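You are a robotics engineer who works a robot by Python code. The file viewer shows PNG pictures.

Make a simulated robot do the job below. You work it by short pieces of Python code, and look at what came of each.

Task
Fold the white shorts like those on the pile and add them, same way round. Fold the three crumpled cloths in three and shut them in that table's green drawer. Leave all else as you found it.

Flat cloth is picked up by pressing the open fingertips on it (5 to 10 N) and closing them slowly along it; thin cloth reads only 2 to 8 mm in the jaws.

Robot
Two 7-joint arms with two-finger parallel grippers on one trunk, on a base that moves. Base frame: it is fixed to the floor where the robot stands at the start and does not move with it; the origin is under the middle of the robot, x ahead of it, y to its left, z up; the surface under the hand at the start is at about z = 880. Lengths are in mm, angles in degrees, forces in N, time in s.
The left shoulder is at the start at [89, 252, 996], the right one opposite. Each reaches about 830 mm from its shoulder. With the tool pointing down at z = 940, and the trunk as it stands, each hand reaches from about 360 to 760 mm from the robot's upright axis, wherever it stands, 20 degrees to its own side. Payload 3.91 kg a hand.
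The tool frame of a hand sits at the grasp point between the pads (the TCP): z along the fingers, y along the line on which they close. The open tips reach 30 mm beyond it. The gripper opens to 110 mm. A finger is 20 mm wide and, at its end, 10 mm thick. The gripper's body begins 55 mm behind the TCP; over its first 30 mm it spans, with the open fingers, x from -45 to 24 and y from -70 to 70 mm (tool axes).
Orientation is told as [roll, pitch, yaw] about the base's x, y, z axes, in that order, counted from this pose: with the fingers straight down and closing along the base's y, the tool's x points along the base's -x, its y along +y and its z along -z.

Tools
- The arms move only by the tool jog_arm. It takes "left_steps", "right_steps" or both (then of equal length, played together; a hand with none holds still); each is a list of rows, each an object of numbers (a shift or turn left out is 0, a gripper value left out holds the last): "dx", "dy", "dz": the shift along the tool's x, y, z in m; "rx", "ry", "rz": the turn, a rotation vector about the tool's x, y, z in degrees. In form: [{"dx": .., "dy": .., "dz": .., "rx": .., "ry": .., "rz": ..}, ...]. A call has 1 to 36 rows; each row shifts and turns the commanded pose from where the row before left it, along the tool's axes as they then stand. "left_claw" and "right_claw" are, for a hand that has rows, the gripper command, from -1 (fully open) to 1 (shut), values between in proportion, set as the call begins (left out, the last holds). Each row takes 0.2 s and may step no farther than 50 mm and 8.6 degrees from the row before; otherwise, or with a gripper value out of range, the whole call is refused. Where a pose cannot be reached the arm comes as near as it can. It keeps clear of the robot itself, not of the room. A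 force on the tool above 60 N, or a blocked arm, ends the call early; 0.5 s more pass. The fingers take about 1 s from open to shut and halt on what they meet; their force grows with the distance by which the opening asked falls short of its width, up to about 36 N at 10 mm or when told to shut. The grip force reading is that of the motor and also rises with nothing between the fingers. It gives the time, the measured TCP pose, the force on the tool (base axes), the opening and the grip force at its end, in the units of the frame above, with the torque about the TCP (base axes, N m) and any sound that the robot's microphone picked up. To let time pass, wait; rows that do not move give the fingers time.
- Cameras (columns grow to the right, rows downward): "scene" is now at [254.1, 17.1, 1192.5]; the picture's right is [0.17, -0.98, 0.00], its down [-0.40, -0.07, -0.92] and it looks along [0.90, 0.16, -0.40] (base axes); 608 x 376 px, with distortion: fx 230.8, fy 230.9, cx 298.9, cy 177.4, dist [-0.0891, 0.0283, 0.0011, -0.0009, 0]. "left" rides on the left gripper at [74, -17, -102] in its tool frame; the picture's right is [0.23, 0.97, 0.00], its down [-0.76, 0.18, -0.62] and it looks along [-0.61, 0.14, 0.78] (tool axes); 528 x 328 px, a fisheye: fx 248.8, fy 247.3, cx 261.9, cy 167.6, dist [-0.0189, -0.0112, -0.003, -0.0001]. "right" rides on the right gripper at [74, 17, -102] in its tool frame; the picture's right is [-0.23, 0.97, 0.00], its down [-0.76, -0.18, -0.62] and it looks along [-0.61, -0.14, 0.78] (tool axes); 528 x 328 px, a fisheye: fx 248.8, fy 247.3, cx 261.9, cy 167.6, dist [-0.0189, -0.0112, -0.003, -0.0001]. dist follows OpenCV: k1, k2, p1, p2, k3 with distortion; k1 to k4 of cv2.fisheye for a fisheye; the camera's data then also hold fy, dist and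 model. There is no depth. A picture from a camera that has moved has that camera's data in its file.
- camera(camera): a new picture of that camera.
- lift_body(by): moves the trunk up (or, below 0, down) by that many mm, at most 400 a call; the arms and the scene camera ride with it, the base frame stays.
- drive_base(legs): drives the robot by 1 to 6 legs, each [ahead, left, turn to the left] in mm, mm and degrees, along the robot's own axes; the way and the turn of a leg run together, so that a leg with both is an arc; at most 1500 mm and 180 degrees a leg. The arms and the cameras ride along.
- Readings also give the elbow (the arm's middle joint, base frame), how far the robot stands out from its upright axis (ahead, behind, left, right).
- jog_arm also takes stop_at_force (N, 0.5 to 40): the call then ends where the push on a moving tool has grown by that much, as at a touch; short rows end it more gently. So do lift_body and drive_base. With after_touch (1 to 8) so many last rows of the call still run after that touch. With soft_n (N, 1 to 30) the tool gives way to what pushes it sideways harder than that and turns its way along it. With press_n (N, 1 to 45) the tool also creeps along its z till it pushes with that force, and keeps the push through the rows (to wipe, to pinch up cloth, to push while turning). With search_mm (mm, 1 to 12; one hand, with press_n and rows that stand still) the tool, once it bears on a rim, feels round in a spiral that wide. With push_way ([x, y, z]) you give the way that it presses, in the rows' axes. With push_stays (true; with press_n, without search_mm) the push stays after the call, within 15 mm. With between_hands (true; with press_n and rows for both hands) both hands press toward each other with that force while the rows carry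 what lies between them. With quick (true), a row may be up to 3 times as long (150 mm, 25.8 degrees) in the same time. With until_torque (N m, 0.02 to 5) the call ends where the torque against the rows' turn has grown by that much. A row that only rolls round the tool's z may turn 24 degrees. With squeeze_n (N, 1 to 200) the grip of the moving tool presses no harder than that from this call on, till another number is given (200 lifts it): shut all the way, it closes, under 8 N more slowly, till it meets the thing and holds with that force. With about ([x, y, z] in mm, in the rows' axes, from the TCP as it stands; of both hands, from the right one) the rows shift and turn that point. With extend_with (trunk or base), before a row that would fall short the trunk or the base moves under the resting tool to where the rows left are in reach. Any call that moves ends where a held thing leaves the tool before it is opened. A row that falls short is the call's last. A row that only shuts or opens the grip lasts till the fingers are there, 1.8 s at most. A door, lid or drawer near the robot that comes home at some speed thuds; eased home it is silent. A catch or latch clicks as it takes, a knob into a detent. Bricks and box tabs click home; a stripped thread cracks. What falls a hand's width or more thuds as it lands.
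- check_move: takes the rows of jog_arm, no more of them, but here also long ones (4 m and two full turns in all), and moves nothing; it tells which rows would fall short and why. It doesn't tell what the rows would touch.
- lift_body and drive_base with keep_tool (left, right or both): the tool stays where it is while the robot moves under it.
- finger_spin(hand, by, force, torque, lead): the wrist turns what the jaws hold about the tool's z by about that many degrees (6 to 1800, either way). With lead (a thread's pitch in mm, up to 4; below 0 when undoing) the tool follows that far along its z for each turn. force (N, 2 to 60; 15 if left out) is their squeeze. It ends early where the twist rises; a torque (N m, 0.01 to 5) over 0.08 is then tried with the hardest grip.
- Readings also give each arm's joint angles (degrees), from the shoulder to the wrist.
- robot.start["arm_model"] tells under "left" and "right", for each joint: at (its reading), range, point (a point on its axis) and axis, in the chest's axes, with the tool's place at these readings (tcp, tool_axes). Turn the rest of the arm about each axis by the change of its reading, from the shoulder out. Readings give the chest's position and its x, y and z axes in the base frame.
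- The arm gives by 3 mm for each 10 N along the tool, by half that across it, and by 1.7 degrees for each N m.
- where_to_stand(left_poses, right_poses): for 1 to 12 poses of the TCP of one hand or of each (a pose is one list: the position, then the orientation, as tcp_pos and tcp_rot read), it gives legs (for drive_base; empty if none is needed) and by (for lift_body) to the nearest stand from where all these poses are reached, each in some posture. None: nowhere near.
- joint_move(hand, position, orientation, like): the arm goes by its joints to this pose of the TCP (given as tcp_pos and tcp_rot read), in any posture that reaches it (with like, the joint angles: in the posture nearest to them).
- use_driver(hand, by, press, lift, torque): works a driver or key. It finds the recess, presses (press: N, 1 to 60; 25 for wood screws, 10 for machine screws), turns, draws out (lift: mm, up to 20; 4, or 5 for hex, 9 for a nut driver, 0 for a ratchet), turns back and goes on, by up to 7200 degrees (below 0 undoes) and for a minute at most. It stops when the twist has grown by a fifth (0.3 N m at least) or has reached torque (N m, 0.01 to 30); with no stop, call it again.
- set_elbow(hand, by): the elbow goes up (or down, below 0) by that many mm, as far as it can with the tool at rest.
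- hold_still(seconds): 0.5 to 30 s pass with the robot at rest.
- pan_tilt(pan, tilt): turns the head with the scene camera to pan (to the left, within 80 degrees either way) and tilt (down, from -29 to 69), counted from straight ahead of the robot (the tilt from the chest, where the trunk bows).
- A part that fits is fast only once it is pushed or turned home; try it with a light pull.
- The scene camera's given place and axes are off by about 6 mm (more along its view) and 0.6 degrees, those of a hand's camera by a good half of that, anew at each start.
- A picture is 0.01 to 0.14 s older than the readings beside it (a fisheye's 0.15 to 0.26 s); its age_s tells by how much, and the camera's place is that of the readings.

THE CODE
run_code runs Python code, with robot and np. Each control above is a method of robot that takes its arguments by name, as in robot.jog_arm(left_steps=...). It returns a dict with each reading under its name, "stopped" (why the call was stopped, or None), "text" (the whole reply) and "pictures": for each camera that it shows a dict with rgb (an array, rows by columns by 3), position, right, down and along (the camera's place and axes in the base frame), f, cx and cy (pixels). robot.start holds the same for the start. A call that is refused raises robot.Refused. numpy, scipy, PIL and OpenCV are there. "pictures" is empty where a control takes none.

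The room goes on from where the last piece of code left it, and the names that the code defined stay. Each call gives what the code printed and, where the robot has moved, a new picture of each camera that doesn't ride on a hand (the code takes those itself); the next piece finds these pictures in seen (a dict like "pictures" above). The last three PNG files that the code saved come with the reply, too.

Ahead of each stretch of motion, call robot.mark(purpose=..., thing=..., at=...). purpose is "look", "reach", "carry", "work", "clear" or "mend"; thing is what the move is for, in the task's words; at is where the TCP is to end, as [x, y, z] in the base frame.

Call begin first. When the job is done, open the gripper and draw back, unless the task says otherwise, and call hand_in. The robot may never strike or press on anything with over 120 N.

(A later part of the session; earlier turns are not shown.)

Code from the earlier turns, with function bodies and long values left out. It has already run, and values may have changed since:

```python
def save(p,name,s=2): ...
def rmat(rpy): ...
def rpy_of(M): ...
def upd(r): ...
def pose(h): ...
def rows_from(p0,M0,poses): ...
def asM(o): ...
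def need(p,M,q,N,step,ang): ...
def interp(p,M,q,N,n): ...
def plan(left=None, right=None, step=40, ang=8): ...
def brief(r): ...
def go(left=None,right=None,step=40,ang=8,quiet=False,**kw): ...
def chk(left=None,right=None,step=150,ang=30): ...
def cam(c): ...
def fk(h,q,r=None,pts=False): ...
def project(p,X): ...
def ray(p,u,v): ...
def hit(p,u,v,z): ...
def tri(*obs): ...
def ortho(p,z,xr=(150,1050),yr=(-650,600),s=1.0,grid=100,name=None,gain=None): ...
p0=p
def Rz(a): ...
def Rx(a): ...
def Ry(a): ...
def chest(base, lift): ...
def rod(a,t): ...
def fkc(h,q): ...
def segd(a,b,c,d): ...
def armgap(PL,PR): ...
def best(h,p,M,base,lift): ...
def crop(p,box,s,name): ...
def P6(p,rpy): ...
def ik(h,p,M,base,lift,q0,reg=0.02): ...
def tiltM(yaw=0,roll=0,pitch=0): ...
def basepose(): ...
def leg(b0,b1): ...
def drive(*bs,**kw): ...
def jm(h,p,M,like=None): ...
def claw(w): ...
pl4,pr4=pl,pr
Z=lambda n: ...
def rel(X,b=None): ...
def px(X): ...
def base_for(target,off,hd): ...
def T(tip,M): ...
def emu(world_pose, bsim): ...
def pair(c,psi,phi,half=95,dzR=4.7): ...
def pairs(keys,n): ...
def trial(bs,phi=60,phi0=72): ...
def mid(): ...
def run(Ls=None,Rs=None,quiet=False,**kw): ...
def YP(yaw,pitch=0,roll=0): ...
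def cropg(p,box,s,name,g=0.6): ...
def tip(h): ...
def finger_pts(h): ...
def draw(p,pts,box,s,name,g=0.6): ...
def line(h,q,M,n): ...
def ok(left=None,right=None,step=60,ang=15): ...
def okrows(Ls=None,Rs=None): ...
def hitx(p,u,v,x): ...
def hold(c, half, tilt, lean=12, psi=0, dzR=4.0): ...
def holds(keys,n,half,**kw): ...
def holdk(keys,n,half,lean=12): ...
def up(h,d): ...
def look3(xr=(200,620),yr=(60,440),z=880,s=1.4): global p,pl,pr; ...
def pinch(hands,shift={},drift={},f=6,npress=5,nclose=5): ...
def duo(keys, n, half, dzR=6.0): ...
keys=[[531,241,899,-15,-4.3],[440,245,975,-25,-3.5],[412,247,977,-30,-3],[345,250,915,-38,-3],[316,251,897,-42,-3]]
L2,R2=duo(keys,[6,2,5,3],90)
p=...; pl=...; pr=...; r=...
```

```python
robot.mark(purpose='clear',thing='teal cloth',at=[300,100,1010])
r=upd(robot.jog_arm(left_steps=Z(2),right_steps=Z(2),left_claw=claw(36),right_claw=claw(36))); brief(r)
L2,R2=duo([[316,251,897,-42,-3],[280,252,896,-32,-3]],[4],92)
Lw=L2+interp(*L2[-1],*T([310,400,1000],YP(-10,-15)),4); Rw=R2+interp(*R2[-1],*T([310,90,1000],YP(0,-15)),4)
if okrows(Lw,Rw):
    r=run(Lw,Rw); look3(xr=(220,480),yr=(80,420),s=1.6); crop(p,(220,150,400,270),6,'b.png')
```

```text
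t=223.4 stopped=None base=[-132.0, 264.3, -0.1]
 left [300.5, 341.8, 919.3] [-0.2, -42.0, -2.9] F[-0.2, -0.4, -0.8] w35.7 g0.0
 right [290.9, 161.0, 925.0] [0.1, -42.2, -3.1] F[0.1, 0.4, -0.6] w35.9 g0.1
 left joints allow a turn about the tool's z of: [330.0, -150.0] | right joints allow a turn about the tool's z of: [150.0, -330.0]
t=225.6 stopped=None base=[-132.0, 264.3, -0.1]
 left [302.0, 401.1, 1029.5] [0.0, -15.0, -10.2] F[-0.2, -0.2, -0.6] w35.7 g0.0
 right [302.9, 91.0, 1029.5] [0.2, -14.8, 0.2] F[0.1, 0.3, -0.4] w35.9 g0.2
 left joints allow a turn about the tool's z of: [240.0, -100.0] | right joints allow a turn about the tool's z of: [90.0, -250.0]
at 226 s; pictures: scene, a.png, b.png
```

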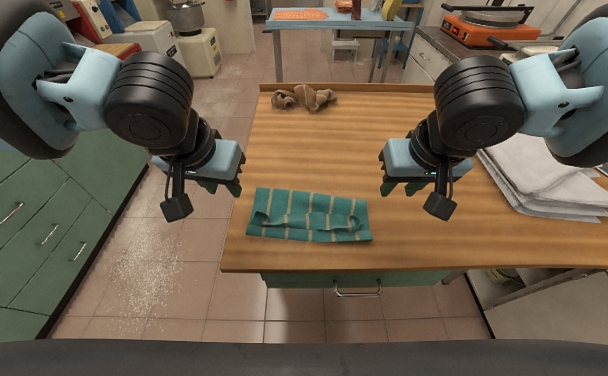

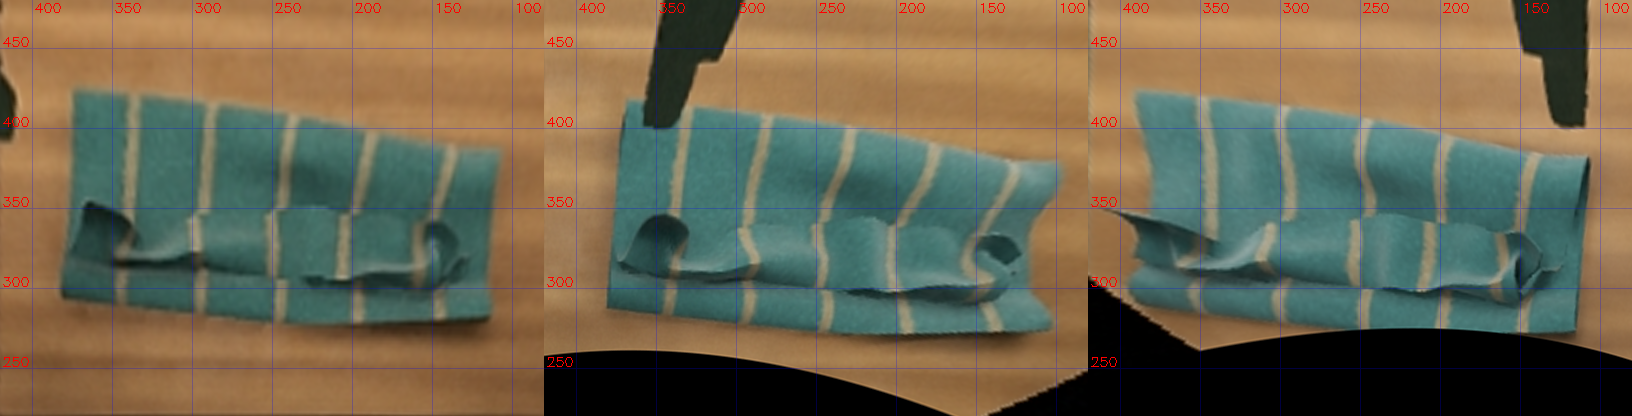

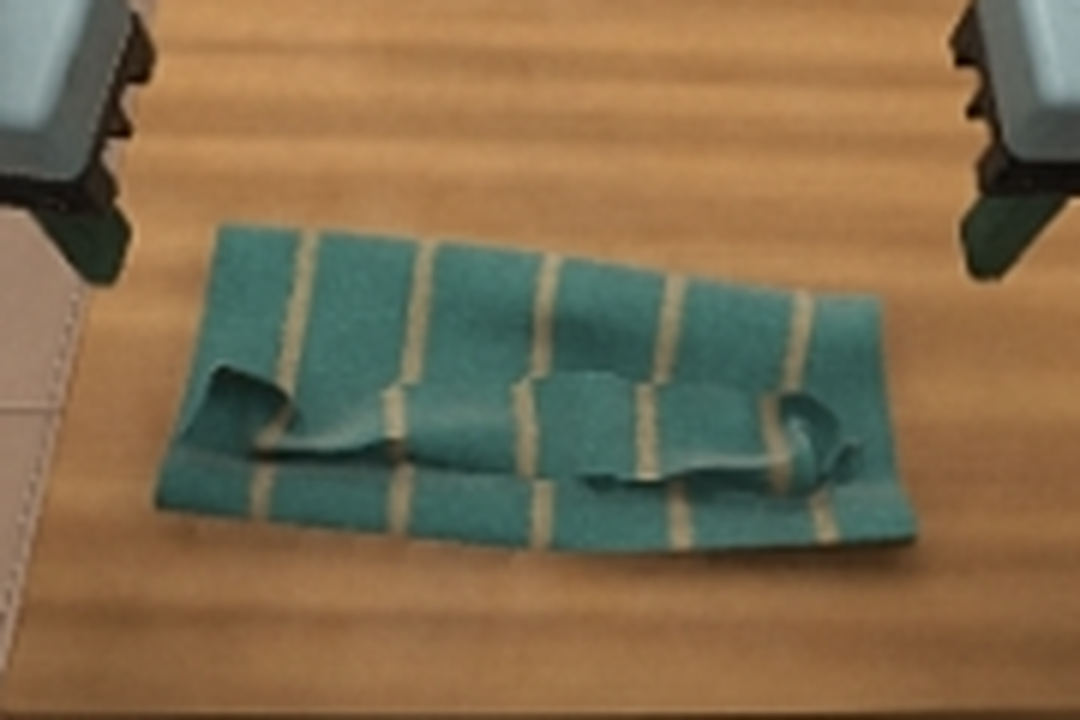

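```python
robot.mark(purpose='mend',thing='teal cloth',at=[265,170,930])
Ls,Rs=duo([[385,248,935,0,-5],[376,248,885,0,-5]],[3],78,dzR=7.5)
La=line('left',*T([388,330,945],YP(-5)),5); Ra=line('right',*T([378,168,952],YP(-5)),5)
L2,R2=duo([[376,248,885,0,-5],[335,249,885,0,-4],[300,250,889,0,-4],[262,251,891,0,-4]],[4,3,3],78,dzR=7.5)
L3=interp(*L2[-1],*T([270,390,990],YP(-5,-10)),4); R3=interp(*R2[-1],*T([265,110,995],YP(0,-10)),4)
if okrows(La+Ls+L2+L3,Ra+Rs+R2+R3):
    r=run(La+Ls+L2,Ra+Rs+R2,left_claw=claw(56),right_claw=claw(56))
    pl=cam('left');pr=cam('right');save(pl,'l.png')
    r=run(L3,R3)
    look3(xr=(220,480),yr=(80,420),s=1.6); crop(p,(220,150,400,270),6,'b.png')
```

```text
t=229.7 stopped=None base=[-132.0, 264.3, -0.1]
 left [267.1, 329.0, 921.4] [0.1, -0.1, -3.7] F[-0.1, 0.2, -0.3] w55.9 g0.1
 right [256.0, 171.9, 928.1] [0.0, -0.2, -4.1] F[-0.3, 0.7, -0.5] w56.0 g0.0
 left joints allow a turn about the tool's z of: [260.0, -100.0] | right joints allow a turn about the tool's z of: [80.0, -260.0]
t=231.2 stopped=None base=[-131.9, 264.3, -0.1]
 left [265.9, 390.1, 1018.7] [0.0, -9.9, -5.0] F[-0.2, 0.1, -0.4] w55.9 g0.0
 right [260.5, 110.6, 1023.9] [-0.2, -9.8, 0.0] F[0.0, 0.1, -0.7] w56.0 g0.0
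 left joints allow a turn about the tool's z of: [250.0, -90.0] | right joints allow a turn about the tool's z of: [90.0, -260.0]
at 231 s; pictures: scene, l.png, a.png, b.png
```

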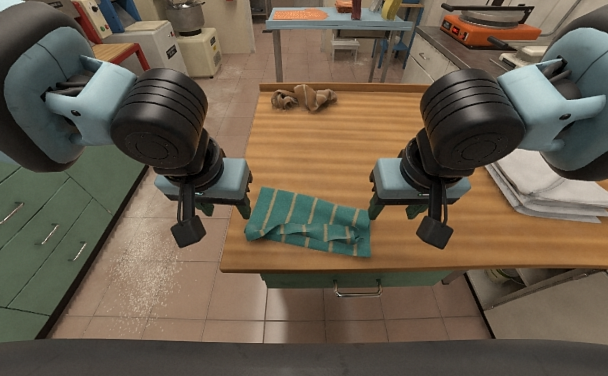

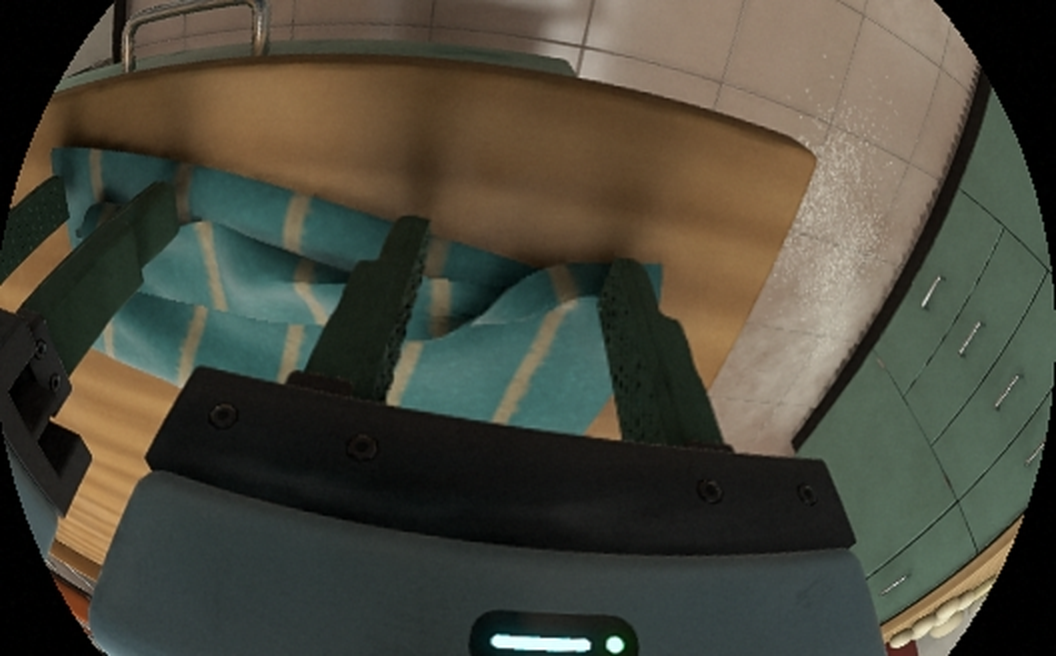

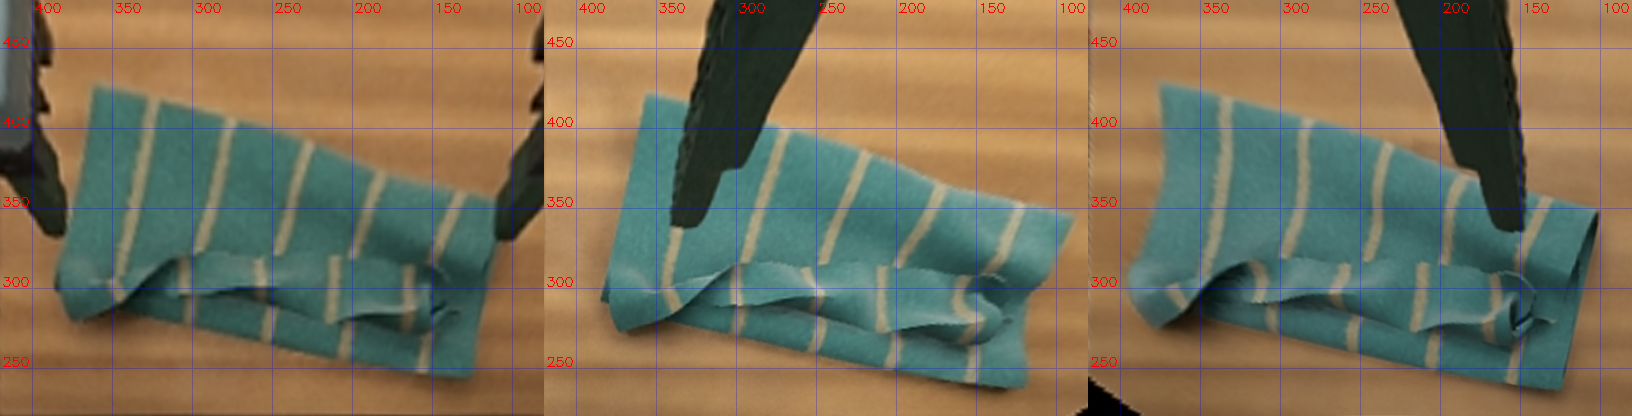

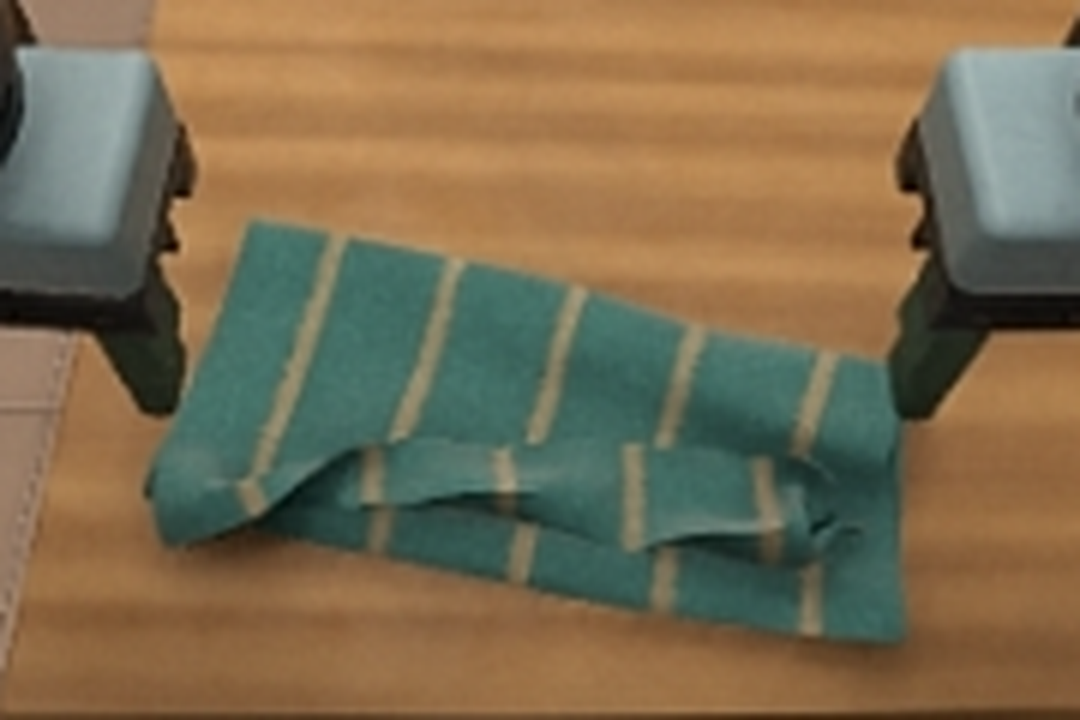

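```python
MLp=YP(-14,0); MRc=YP(0,-25)
Lw=[T([350,300,940],MLp),T([362,270,893],MLp)]; Rw=[T([255,112,960],YP(0,-18)),T([258,125,925],MRc)]
if ok(Lw,Rw,30,8):
    robot.mark(purpose='mend',thing='teal cloth',at=Lw[-1][0].tolist())
    r=go(Lw,Rw,step=25,left_claw=claw(100),right_claw=claw(36))
    r=upd(robot.jog_arm(left_steps=[{'dz':0.006}]+Z(6),press_n=5)); brief(r)
    pl=cam('left');pr=cam('right');p=cam('scene');save(pl,'l.png');cropg(pr,(150,20,400,190),5,'r.png',0.7)
```

```text
t=233.5 stopped=None base=[-132.0, 264.3, -0.1]
 left [361.4, 270.0, 922.4] [0.2, 0.1, -14.1] F[-0.4, 0.1, -0.3] w99.6 g0.1
 right [245.0, 124.7, 953.0] [0.0, -24.9, 0.2] F[0.1, 0.1, 0.0] w34.8 g0.1
 left joints allow a turn about the tool's z of: [230.0, -130.0] | right joints allow a turn about the tool's z of: [70.0, -300.0]
t=235.0 stopped=None base=[-132.0, 264.3, -0.1]
 left [361.4, 269.6, 908.3] [-0.2, -0.1, -14.2] F[-0.9, 0.9, 5.0] w99.6 g0.1
 right [244.8, 124.8, 953.1] [0.1, -24.8, 0.2] F[-0.1, 0.2, -0.3] w34.8 g0.0
 left joints allow a turn about the tool's z of: [230.0, -130.0]
at 235 s; pictures: scene, l.png, r.png
```

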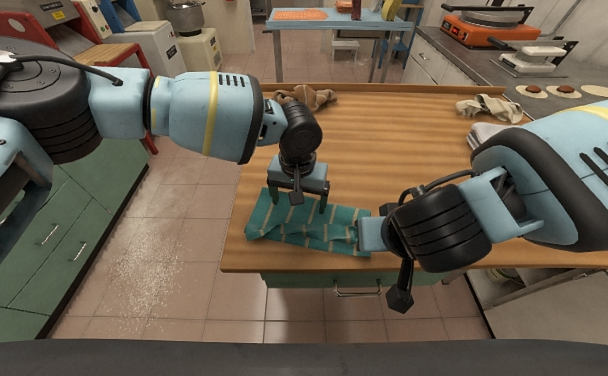

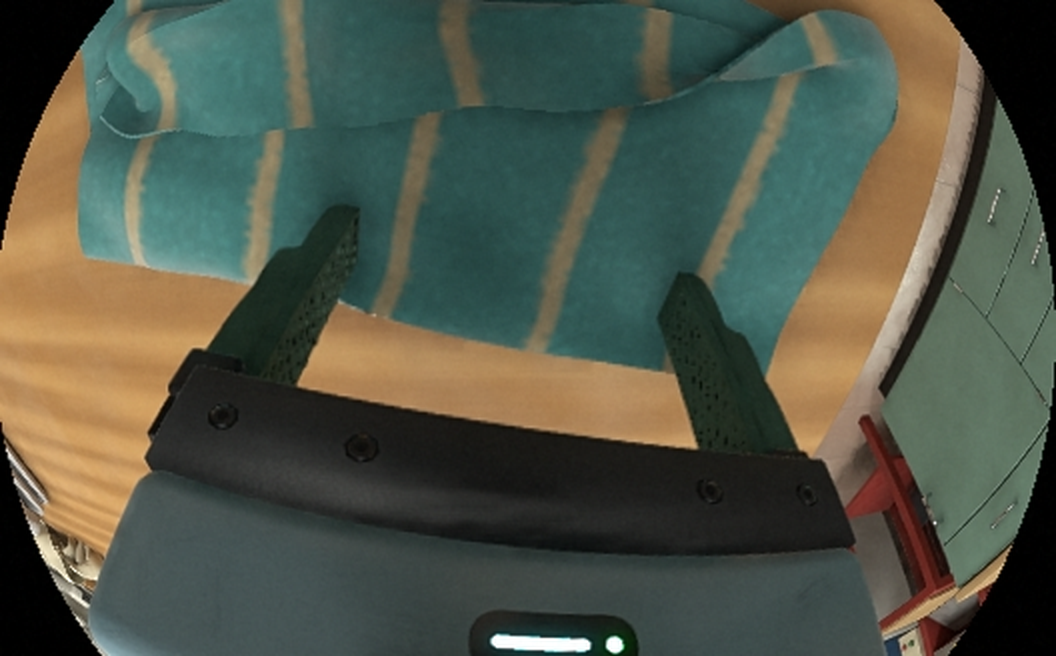

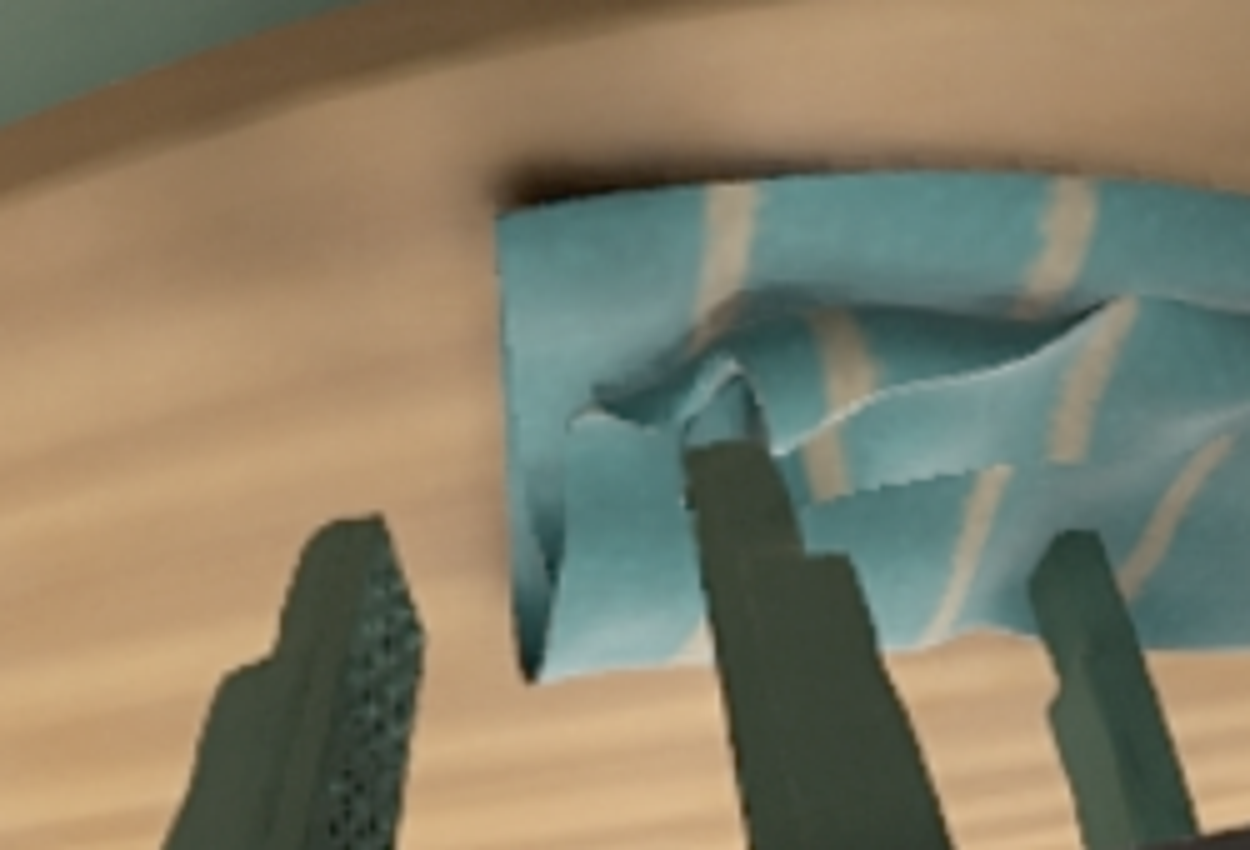

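```python
cropg(pl,(25,0,145,100),10,'a.png',0.6)
ortho(pr,895,xr=(230,370),yr=(90,260),s=6,grid=20,name='b.png',gain=(20,170)); ortho(pl,895,xr=(230,370),yr=(90,260),s=6,grid=20,name='c.png',gain=(20,170))
```

```text
at 235 s; pictures: a.png, b.png, c.png
```

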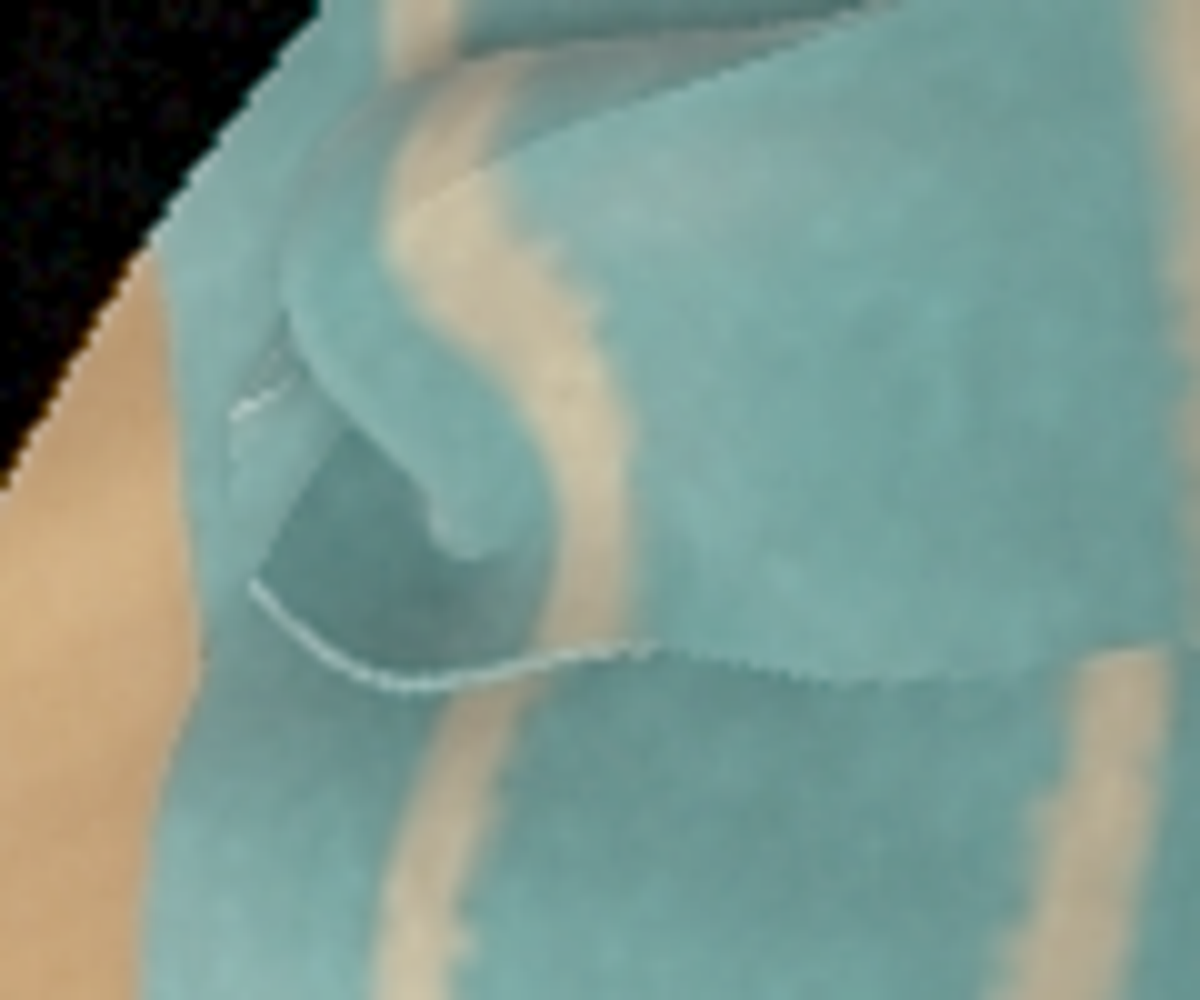

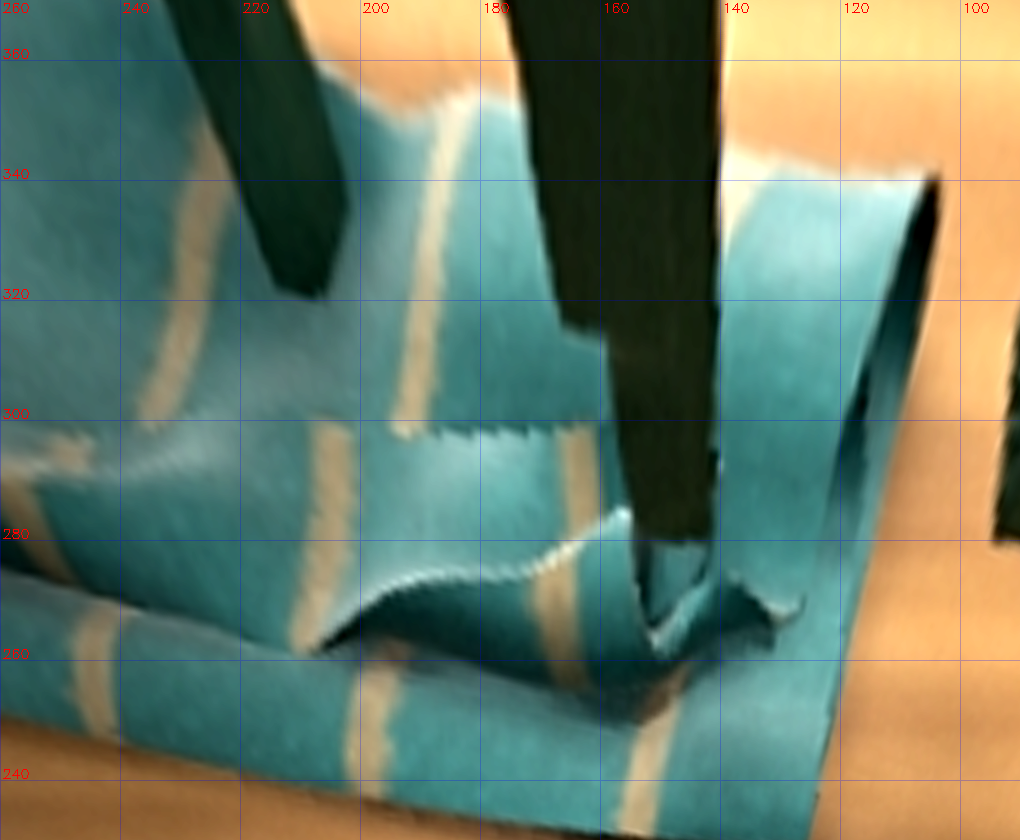

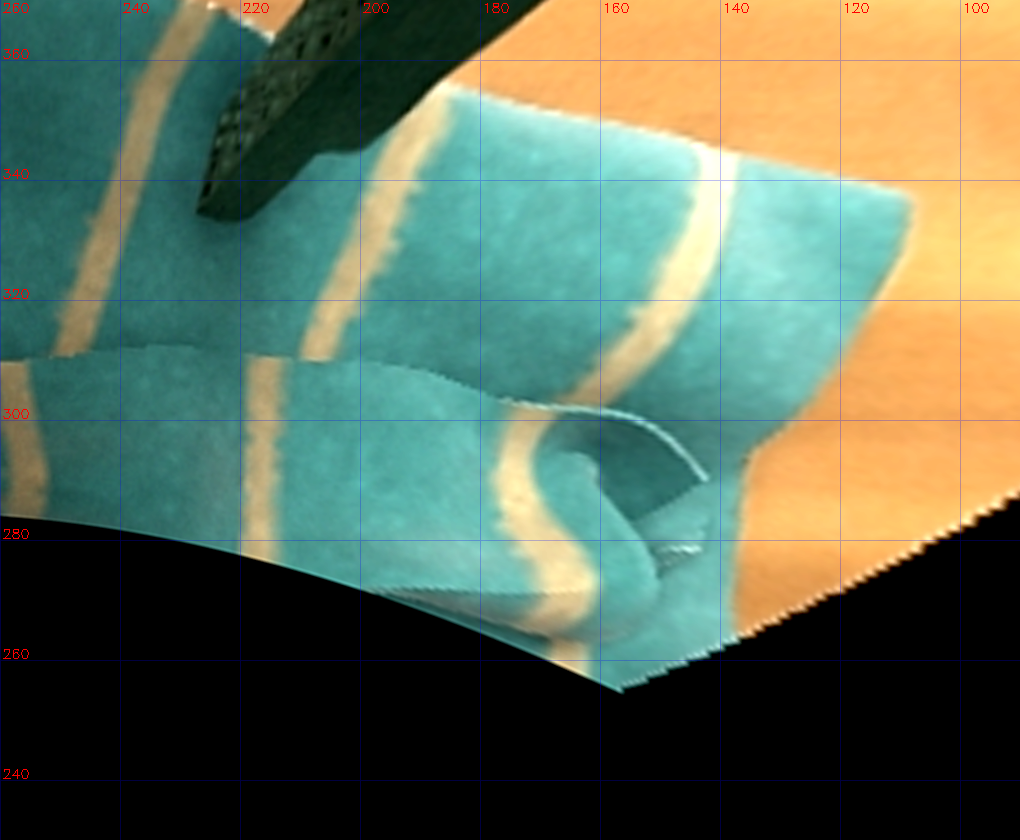

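```python
MRs=Rx(10)@YP(-10,-8)
Rw=[T([320,160,925],MRs),T([322,166,892],MRs),T([285,158,892],MRs),T([250,146,894],MRs),T([225,136,895],MRs)]
if ok(None,Rw,20,8):
    robot.mark(purpose='mend',thing='teal cloth',at=Rw[-1][0].tolist())
    r=go(None,Rw,step=13,right_claw=claw(4))
    r=go(None,[T([225,90,960],YP(0,-10))],step=25)
    look3(xr=(200,460),yr=(80,420),s=1.6); crop(p,(220,150,400,270),6,'b.png')
```

```text
t=239.1 stopped=None base=[-132.0, 264.3, -0.1]
 left [361.3, 269.8, 908.0] [-0.2, -0.1, -14.2] F[-1.1, 0.8, 7.5] w99.6 g0.0
 right [221.2, 131.5, 923.7] [9.9, -6.3, -11.3] F[-0.4, 0.4, -0.7] w3.0 g0.0
 right joints allow a turn about the tool's z of: [60.0, -290.0]
t=240.4 stopped=None base=[-132.0, 264.3, -0.1]
 left [361.3, 269.8, 908.2] [-0.1, 0.0, -14.2] F[-0.8, 0.5, 4.9] w99.6 g0.0
 right [219.6, 89.9, 989.5] [0.2, -10.0, -0.3] F[0.0, 0.5, -0.7] w3.0 g0.0
 right joints allow a turn about the tool's z of: [80.0, -260.0]
at 240 s; pictures: scene, a.png, b.png
```

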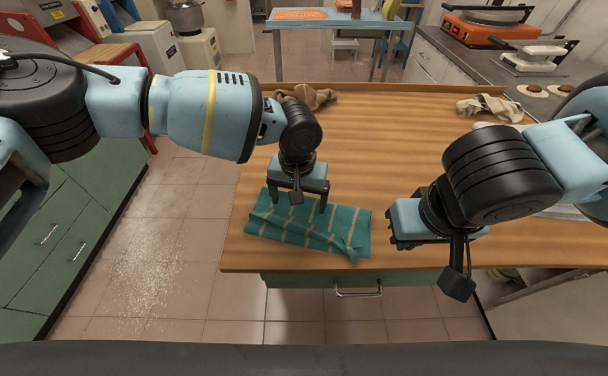

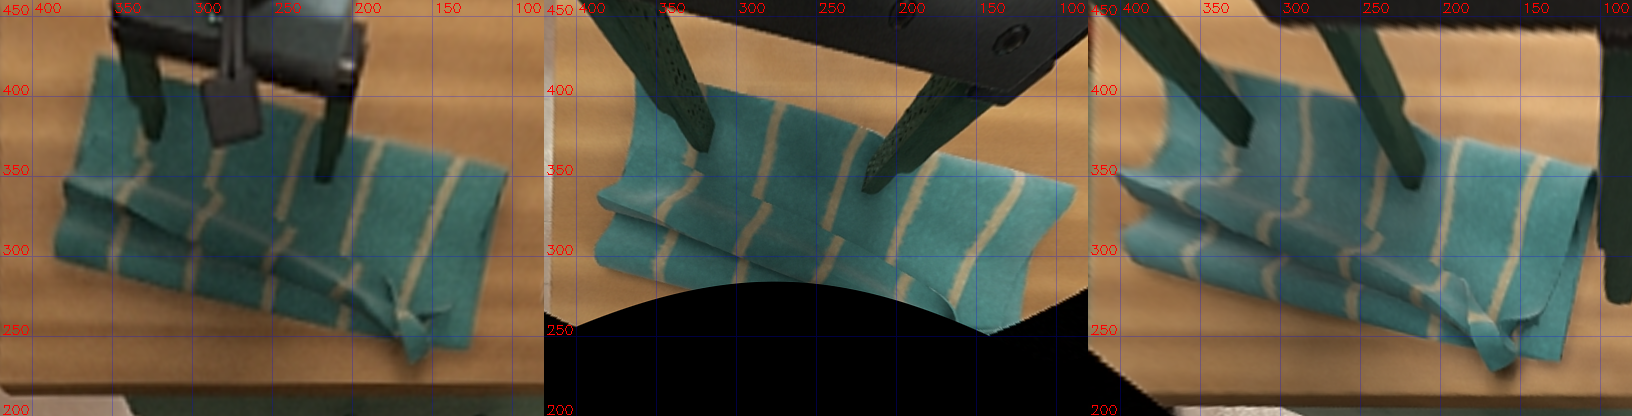

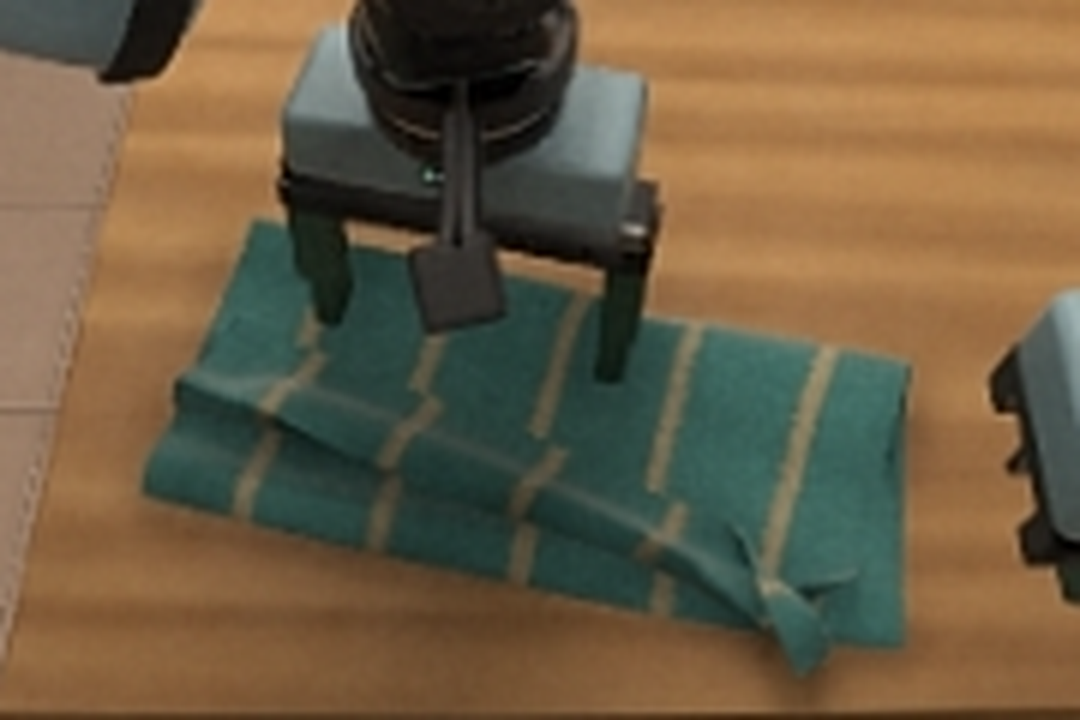

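```python
cropg(pl4,(140,100,350,215),6,'a.png',0.7); cropg(p0,(150,60,270,120),10,'b.png',0.7); cropg(p0,(405,70,525,130),10,'c.png',0.8)
```

```text
at 240 s; pictures: a.png, b.png, c.png
```

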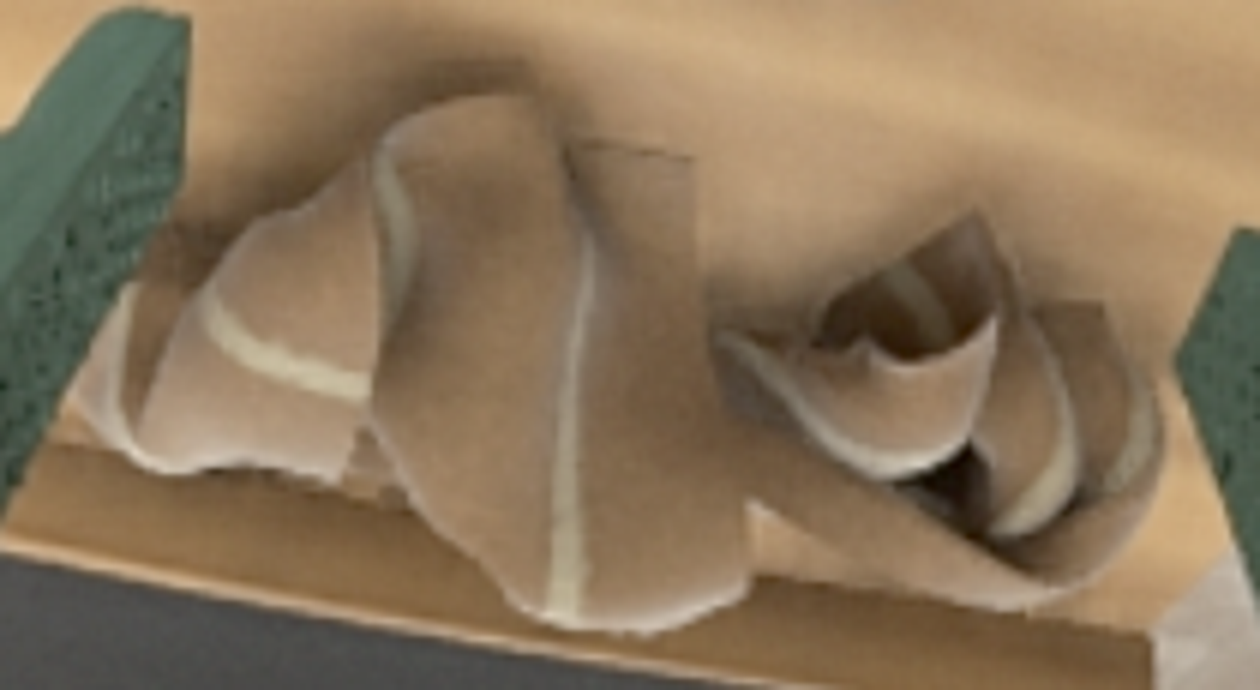

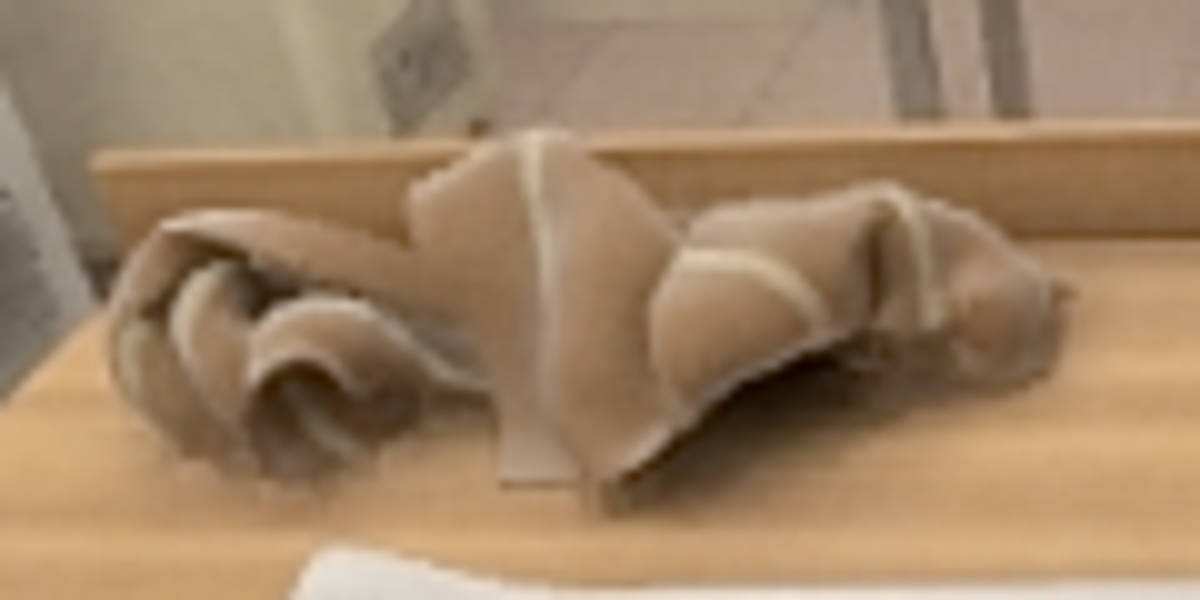

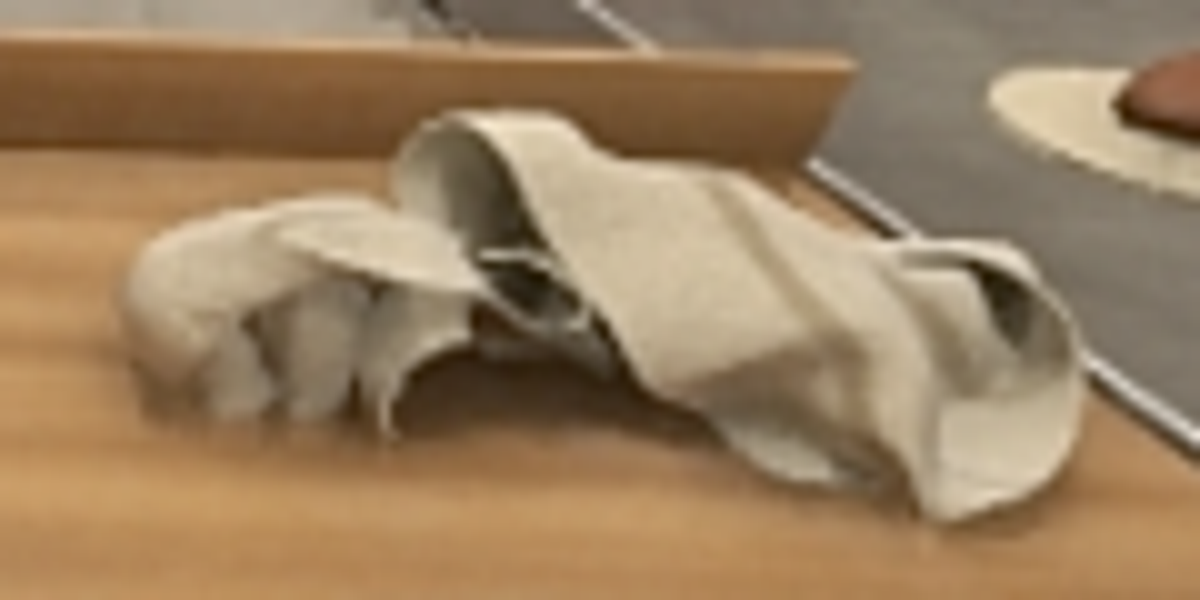

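```python
robot.mark(purpose='clear',thing='teal cloth',at=[400,400,1010])
r=go([up('left',[0,0,30]),T([420,420,990],YP(0,-15))],[up('right',[0,-5,10]),T([280,-20,1000],YP(0,-10))],step=35,left_claw=claw(40))
robot.mark(purpose='reach',thing='brown cloth',at=[720,235,980])
r=drive([10,190,-12])
MB=YP(-5,-28)
Lw=[T([742,232,935],MB)]
if ok(Lw+[T([790,232,882],MB)]):
    r=go(Lw,step=30)
    pl=cam('left');p=cam('scene');save(pl,'l.png');cropg(pl,(170,50,370,200),6,'a.png',0.7)
```

```text
t=242.2 stopped=None base=[-132.0, 264.3, -0.1]
 left [411.6, 420.9, 1016.9] [0.2, -14.9, 0.1] F[-0.2, 0.1, -0.5] w46.0 g0.1
 right [276.1, -19.8, 1030.0] [0.0, -10.1, -0.2] F[-0.2, 0.4, -0.3] w3.0 g0.1
 left joints allow a turn about the tool's z of: [240.0, -110.0] | right joints allow a turn about the tool's z of: [110.0, -230.0]
t=243.9 stopped=None base=[11.5, 194.4, -12.4]
 left [574.6, 228.4, 1017.1] [0.2, -15.0, -12.1] F[-0.2, 0.0, -0.7] w40.3 g0.1
 right [348.3, -172.9, 1029.9] [-0.1, -10.1, -11.8] F[0.0, 0.2, -0.5] w3.0 g0.1
t=245.7 stopped=None base=[11.8, 194.2, -12.4]
 left [727.3, 233.2, 961.8] [-0.3, -27.7, -4.8] F[-0.3, -0.2, -0.7] w40.3 g0.1
 right [347.7, -172.6, 1030.4] [-0.1, -10.1, -11.8] F[0.0, 0.6, -0.1] w3.0 g0.0
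 left joints allow a turn about the tool's z of: [230.0, -110.0]
at 246 s; pictures: scene, l.png, a.png
```

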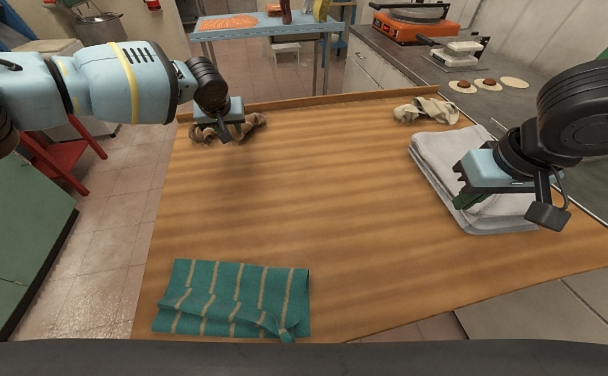

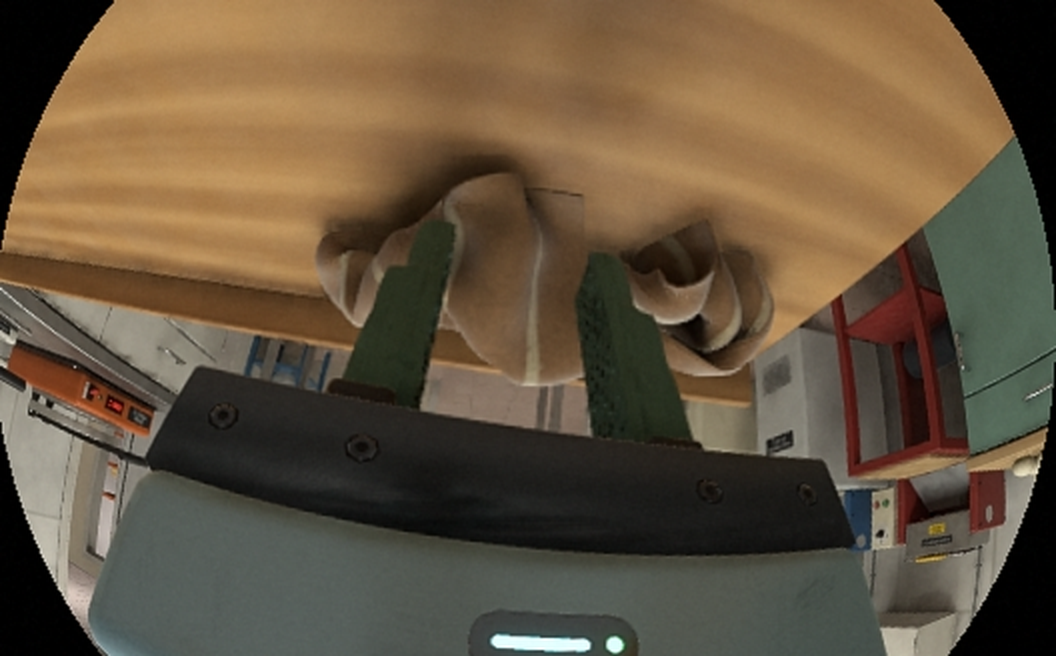

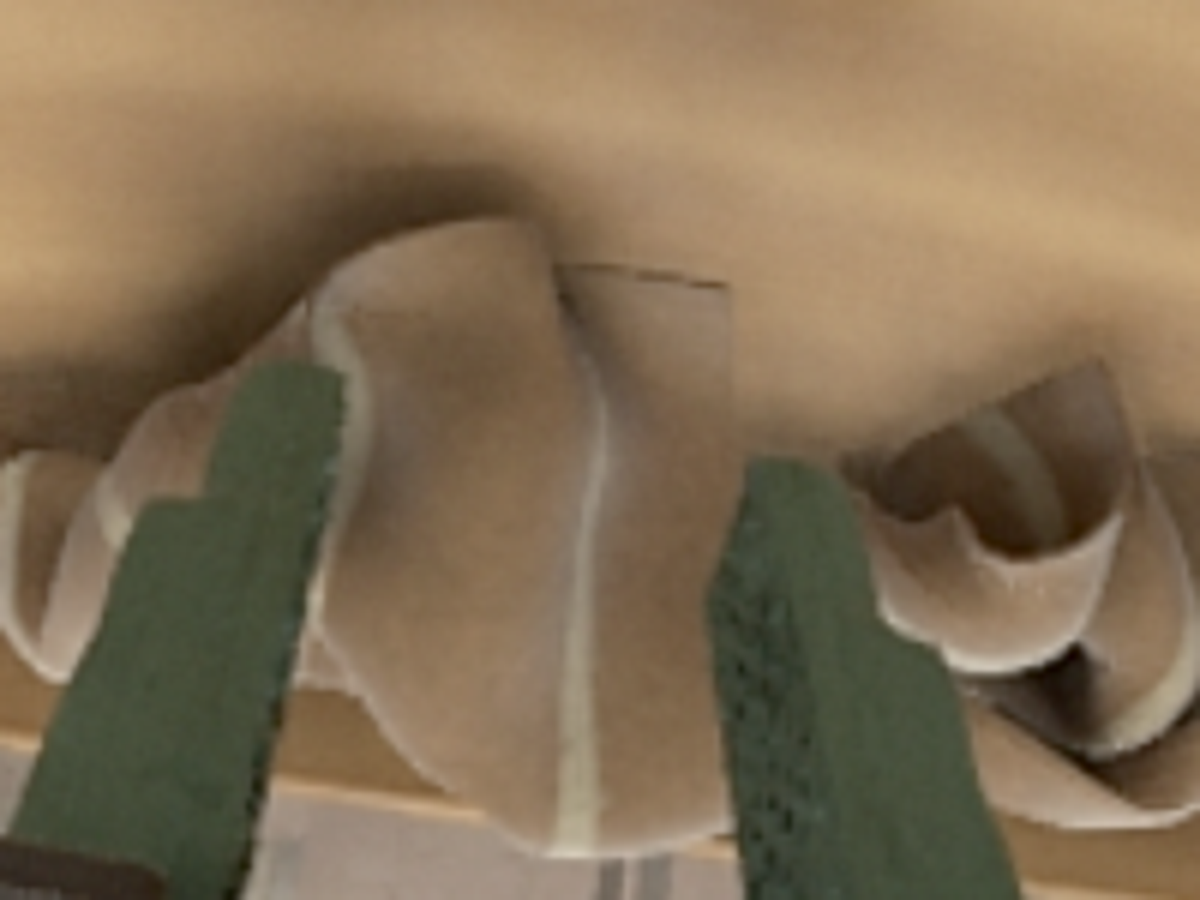

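```python
print('corner',tri((pl,291.5,97.7),(pl4,255.3,126.3),(p0,199.6,108.2)))
print('foldtip',tri((pl,257.5,86.5),(pl4,228.0,116.0),(p0,210,108.5)))
print('edge2',tri((pl,222.5,99.5),(pl4,202.5,125.5),(p0,219,101.5)))
print('valley',hit(pl,262.5,94,877))
print(hit(pl,291.5,97.7,877),hit(pl,292,120,877))
```

```text
corner (array([779.42387835, 255.44700044, 873.08361029]), [np.float64(1.1), np.float64(0.7), np.float64(0.8)])
foldtip (array([767.45815483, 223.61758628, 877.73481738]), [np.float64(1.5), np.float64(0.4), np.float64(1.1)])
edge2 (array([773.05703292, 198.17977954, 893.12013752]), [np.float64(1.8), np.float64(0.8), np.float64(1.3)])
valley [774.91473368 229.57387575 877.        ]
[773.31676017 254.32879777 877.        ] [805.40809891 261.82031085 877.        ]
at 246 s; pictures: none, as the robot has not moved
```

```python
MB=YP(-2,-28)
Lw=[T([793,231,892],MB)]
if ok(Lw+[T([802,231,876],MB)]):
    r=go(Lw,step=18,left_claw=claw(37))
    r=upd(robot.jog_arm(left_steps=[{'dz':0.005}]+Z(5),press_n=6)); brief(r)
    pa=cam('left')
    r=upd(robot.jog_arm(left_steps=Z(8),press_n=6,left_claw=1,squeeze_n=7)); brief(r)
    pl=cam('left');save(pa,'a.png');save(pl,'l.png')
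```

```text
t=247.0 stopped=None base=[11.8, 194.2, -12.4]
 left [778.9, 231.3, 918.5] [-0.1, -28.5, -2.0] F[-0.3, -0.3, -0.6] w37.2 g0.1
 right [348.0, -172.8, 1030.3] [-0.1, -10.1, -11.8] F[0.1, 0.8, -0.1] w3.0 g0.0
 left joints allow a turn about the tool's z of: [220.0, -120.0]
t=248.7 stopped=None base=[11.8, 194.2, -12.4]
 left [788.5, 231.2, 905.4] [0.1, -28.4, -2.1] F[-1.9, 0.7, 6.1] w37.2 g0.1
 right [347.3, -172.7, 1030.2] [-0.1, -10.1, -11.8] F[0.1, 0.5, -0.2] w3.0 g0.1
 left joints allow a turn about the tool's z of: [220.0, -120.0]
t=252.5 stopped=None base=[11.8, 194.2, -12.4]
 left [789.2, 229.8, 905.3] [0.0, -28.5, -2.2] F[-1.2, -1.0, 6.4] w2.5 g19.2
 right [347.2, -172.9, 1030.4] [-0.1, -10.1, -11.8] F[0.1, 0.6, -0.3] w3.0 g0.1
 left joints allow a turn about the tool's z of: [220.0, -120.0]
at 253 s; pictures: scene, a.png, l.png
```

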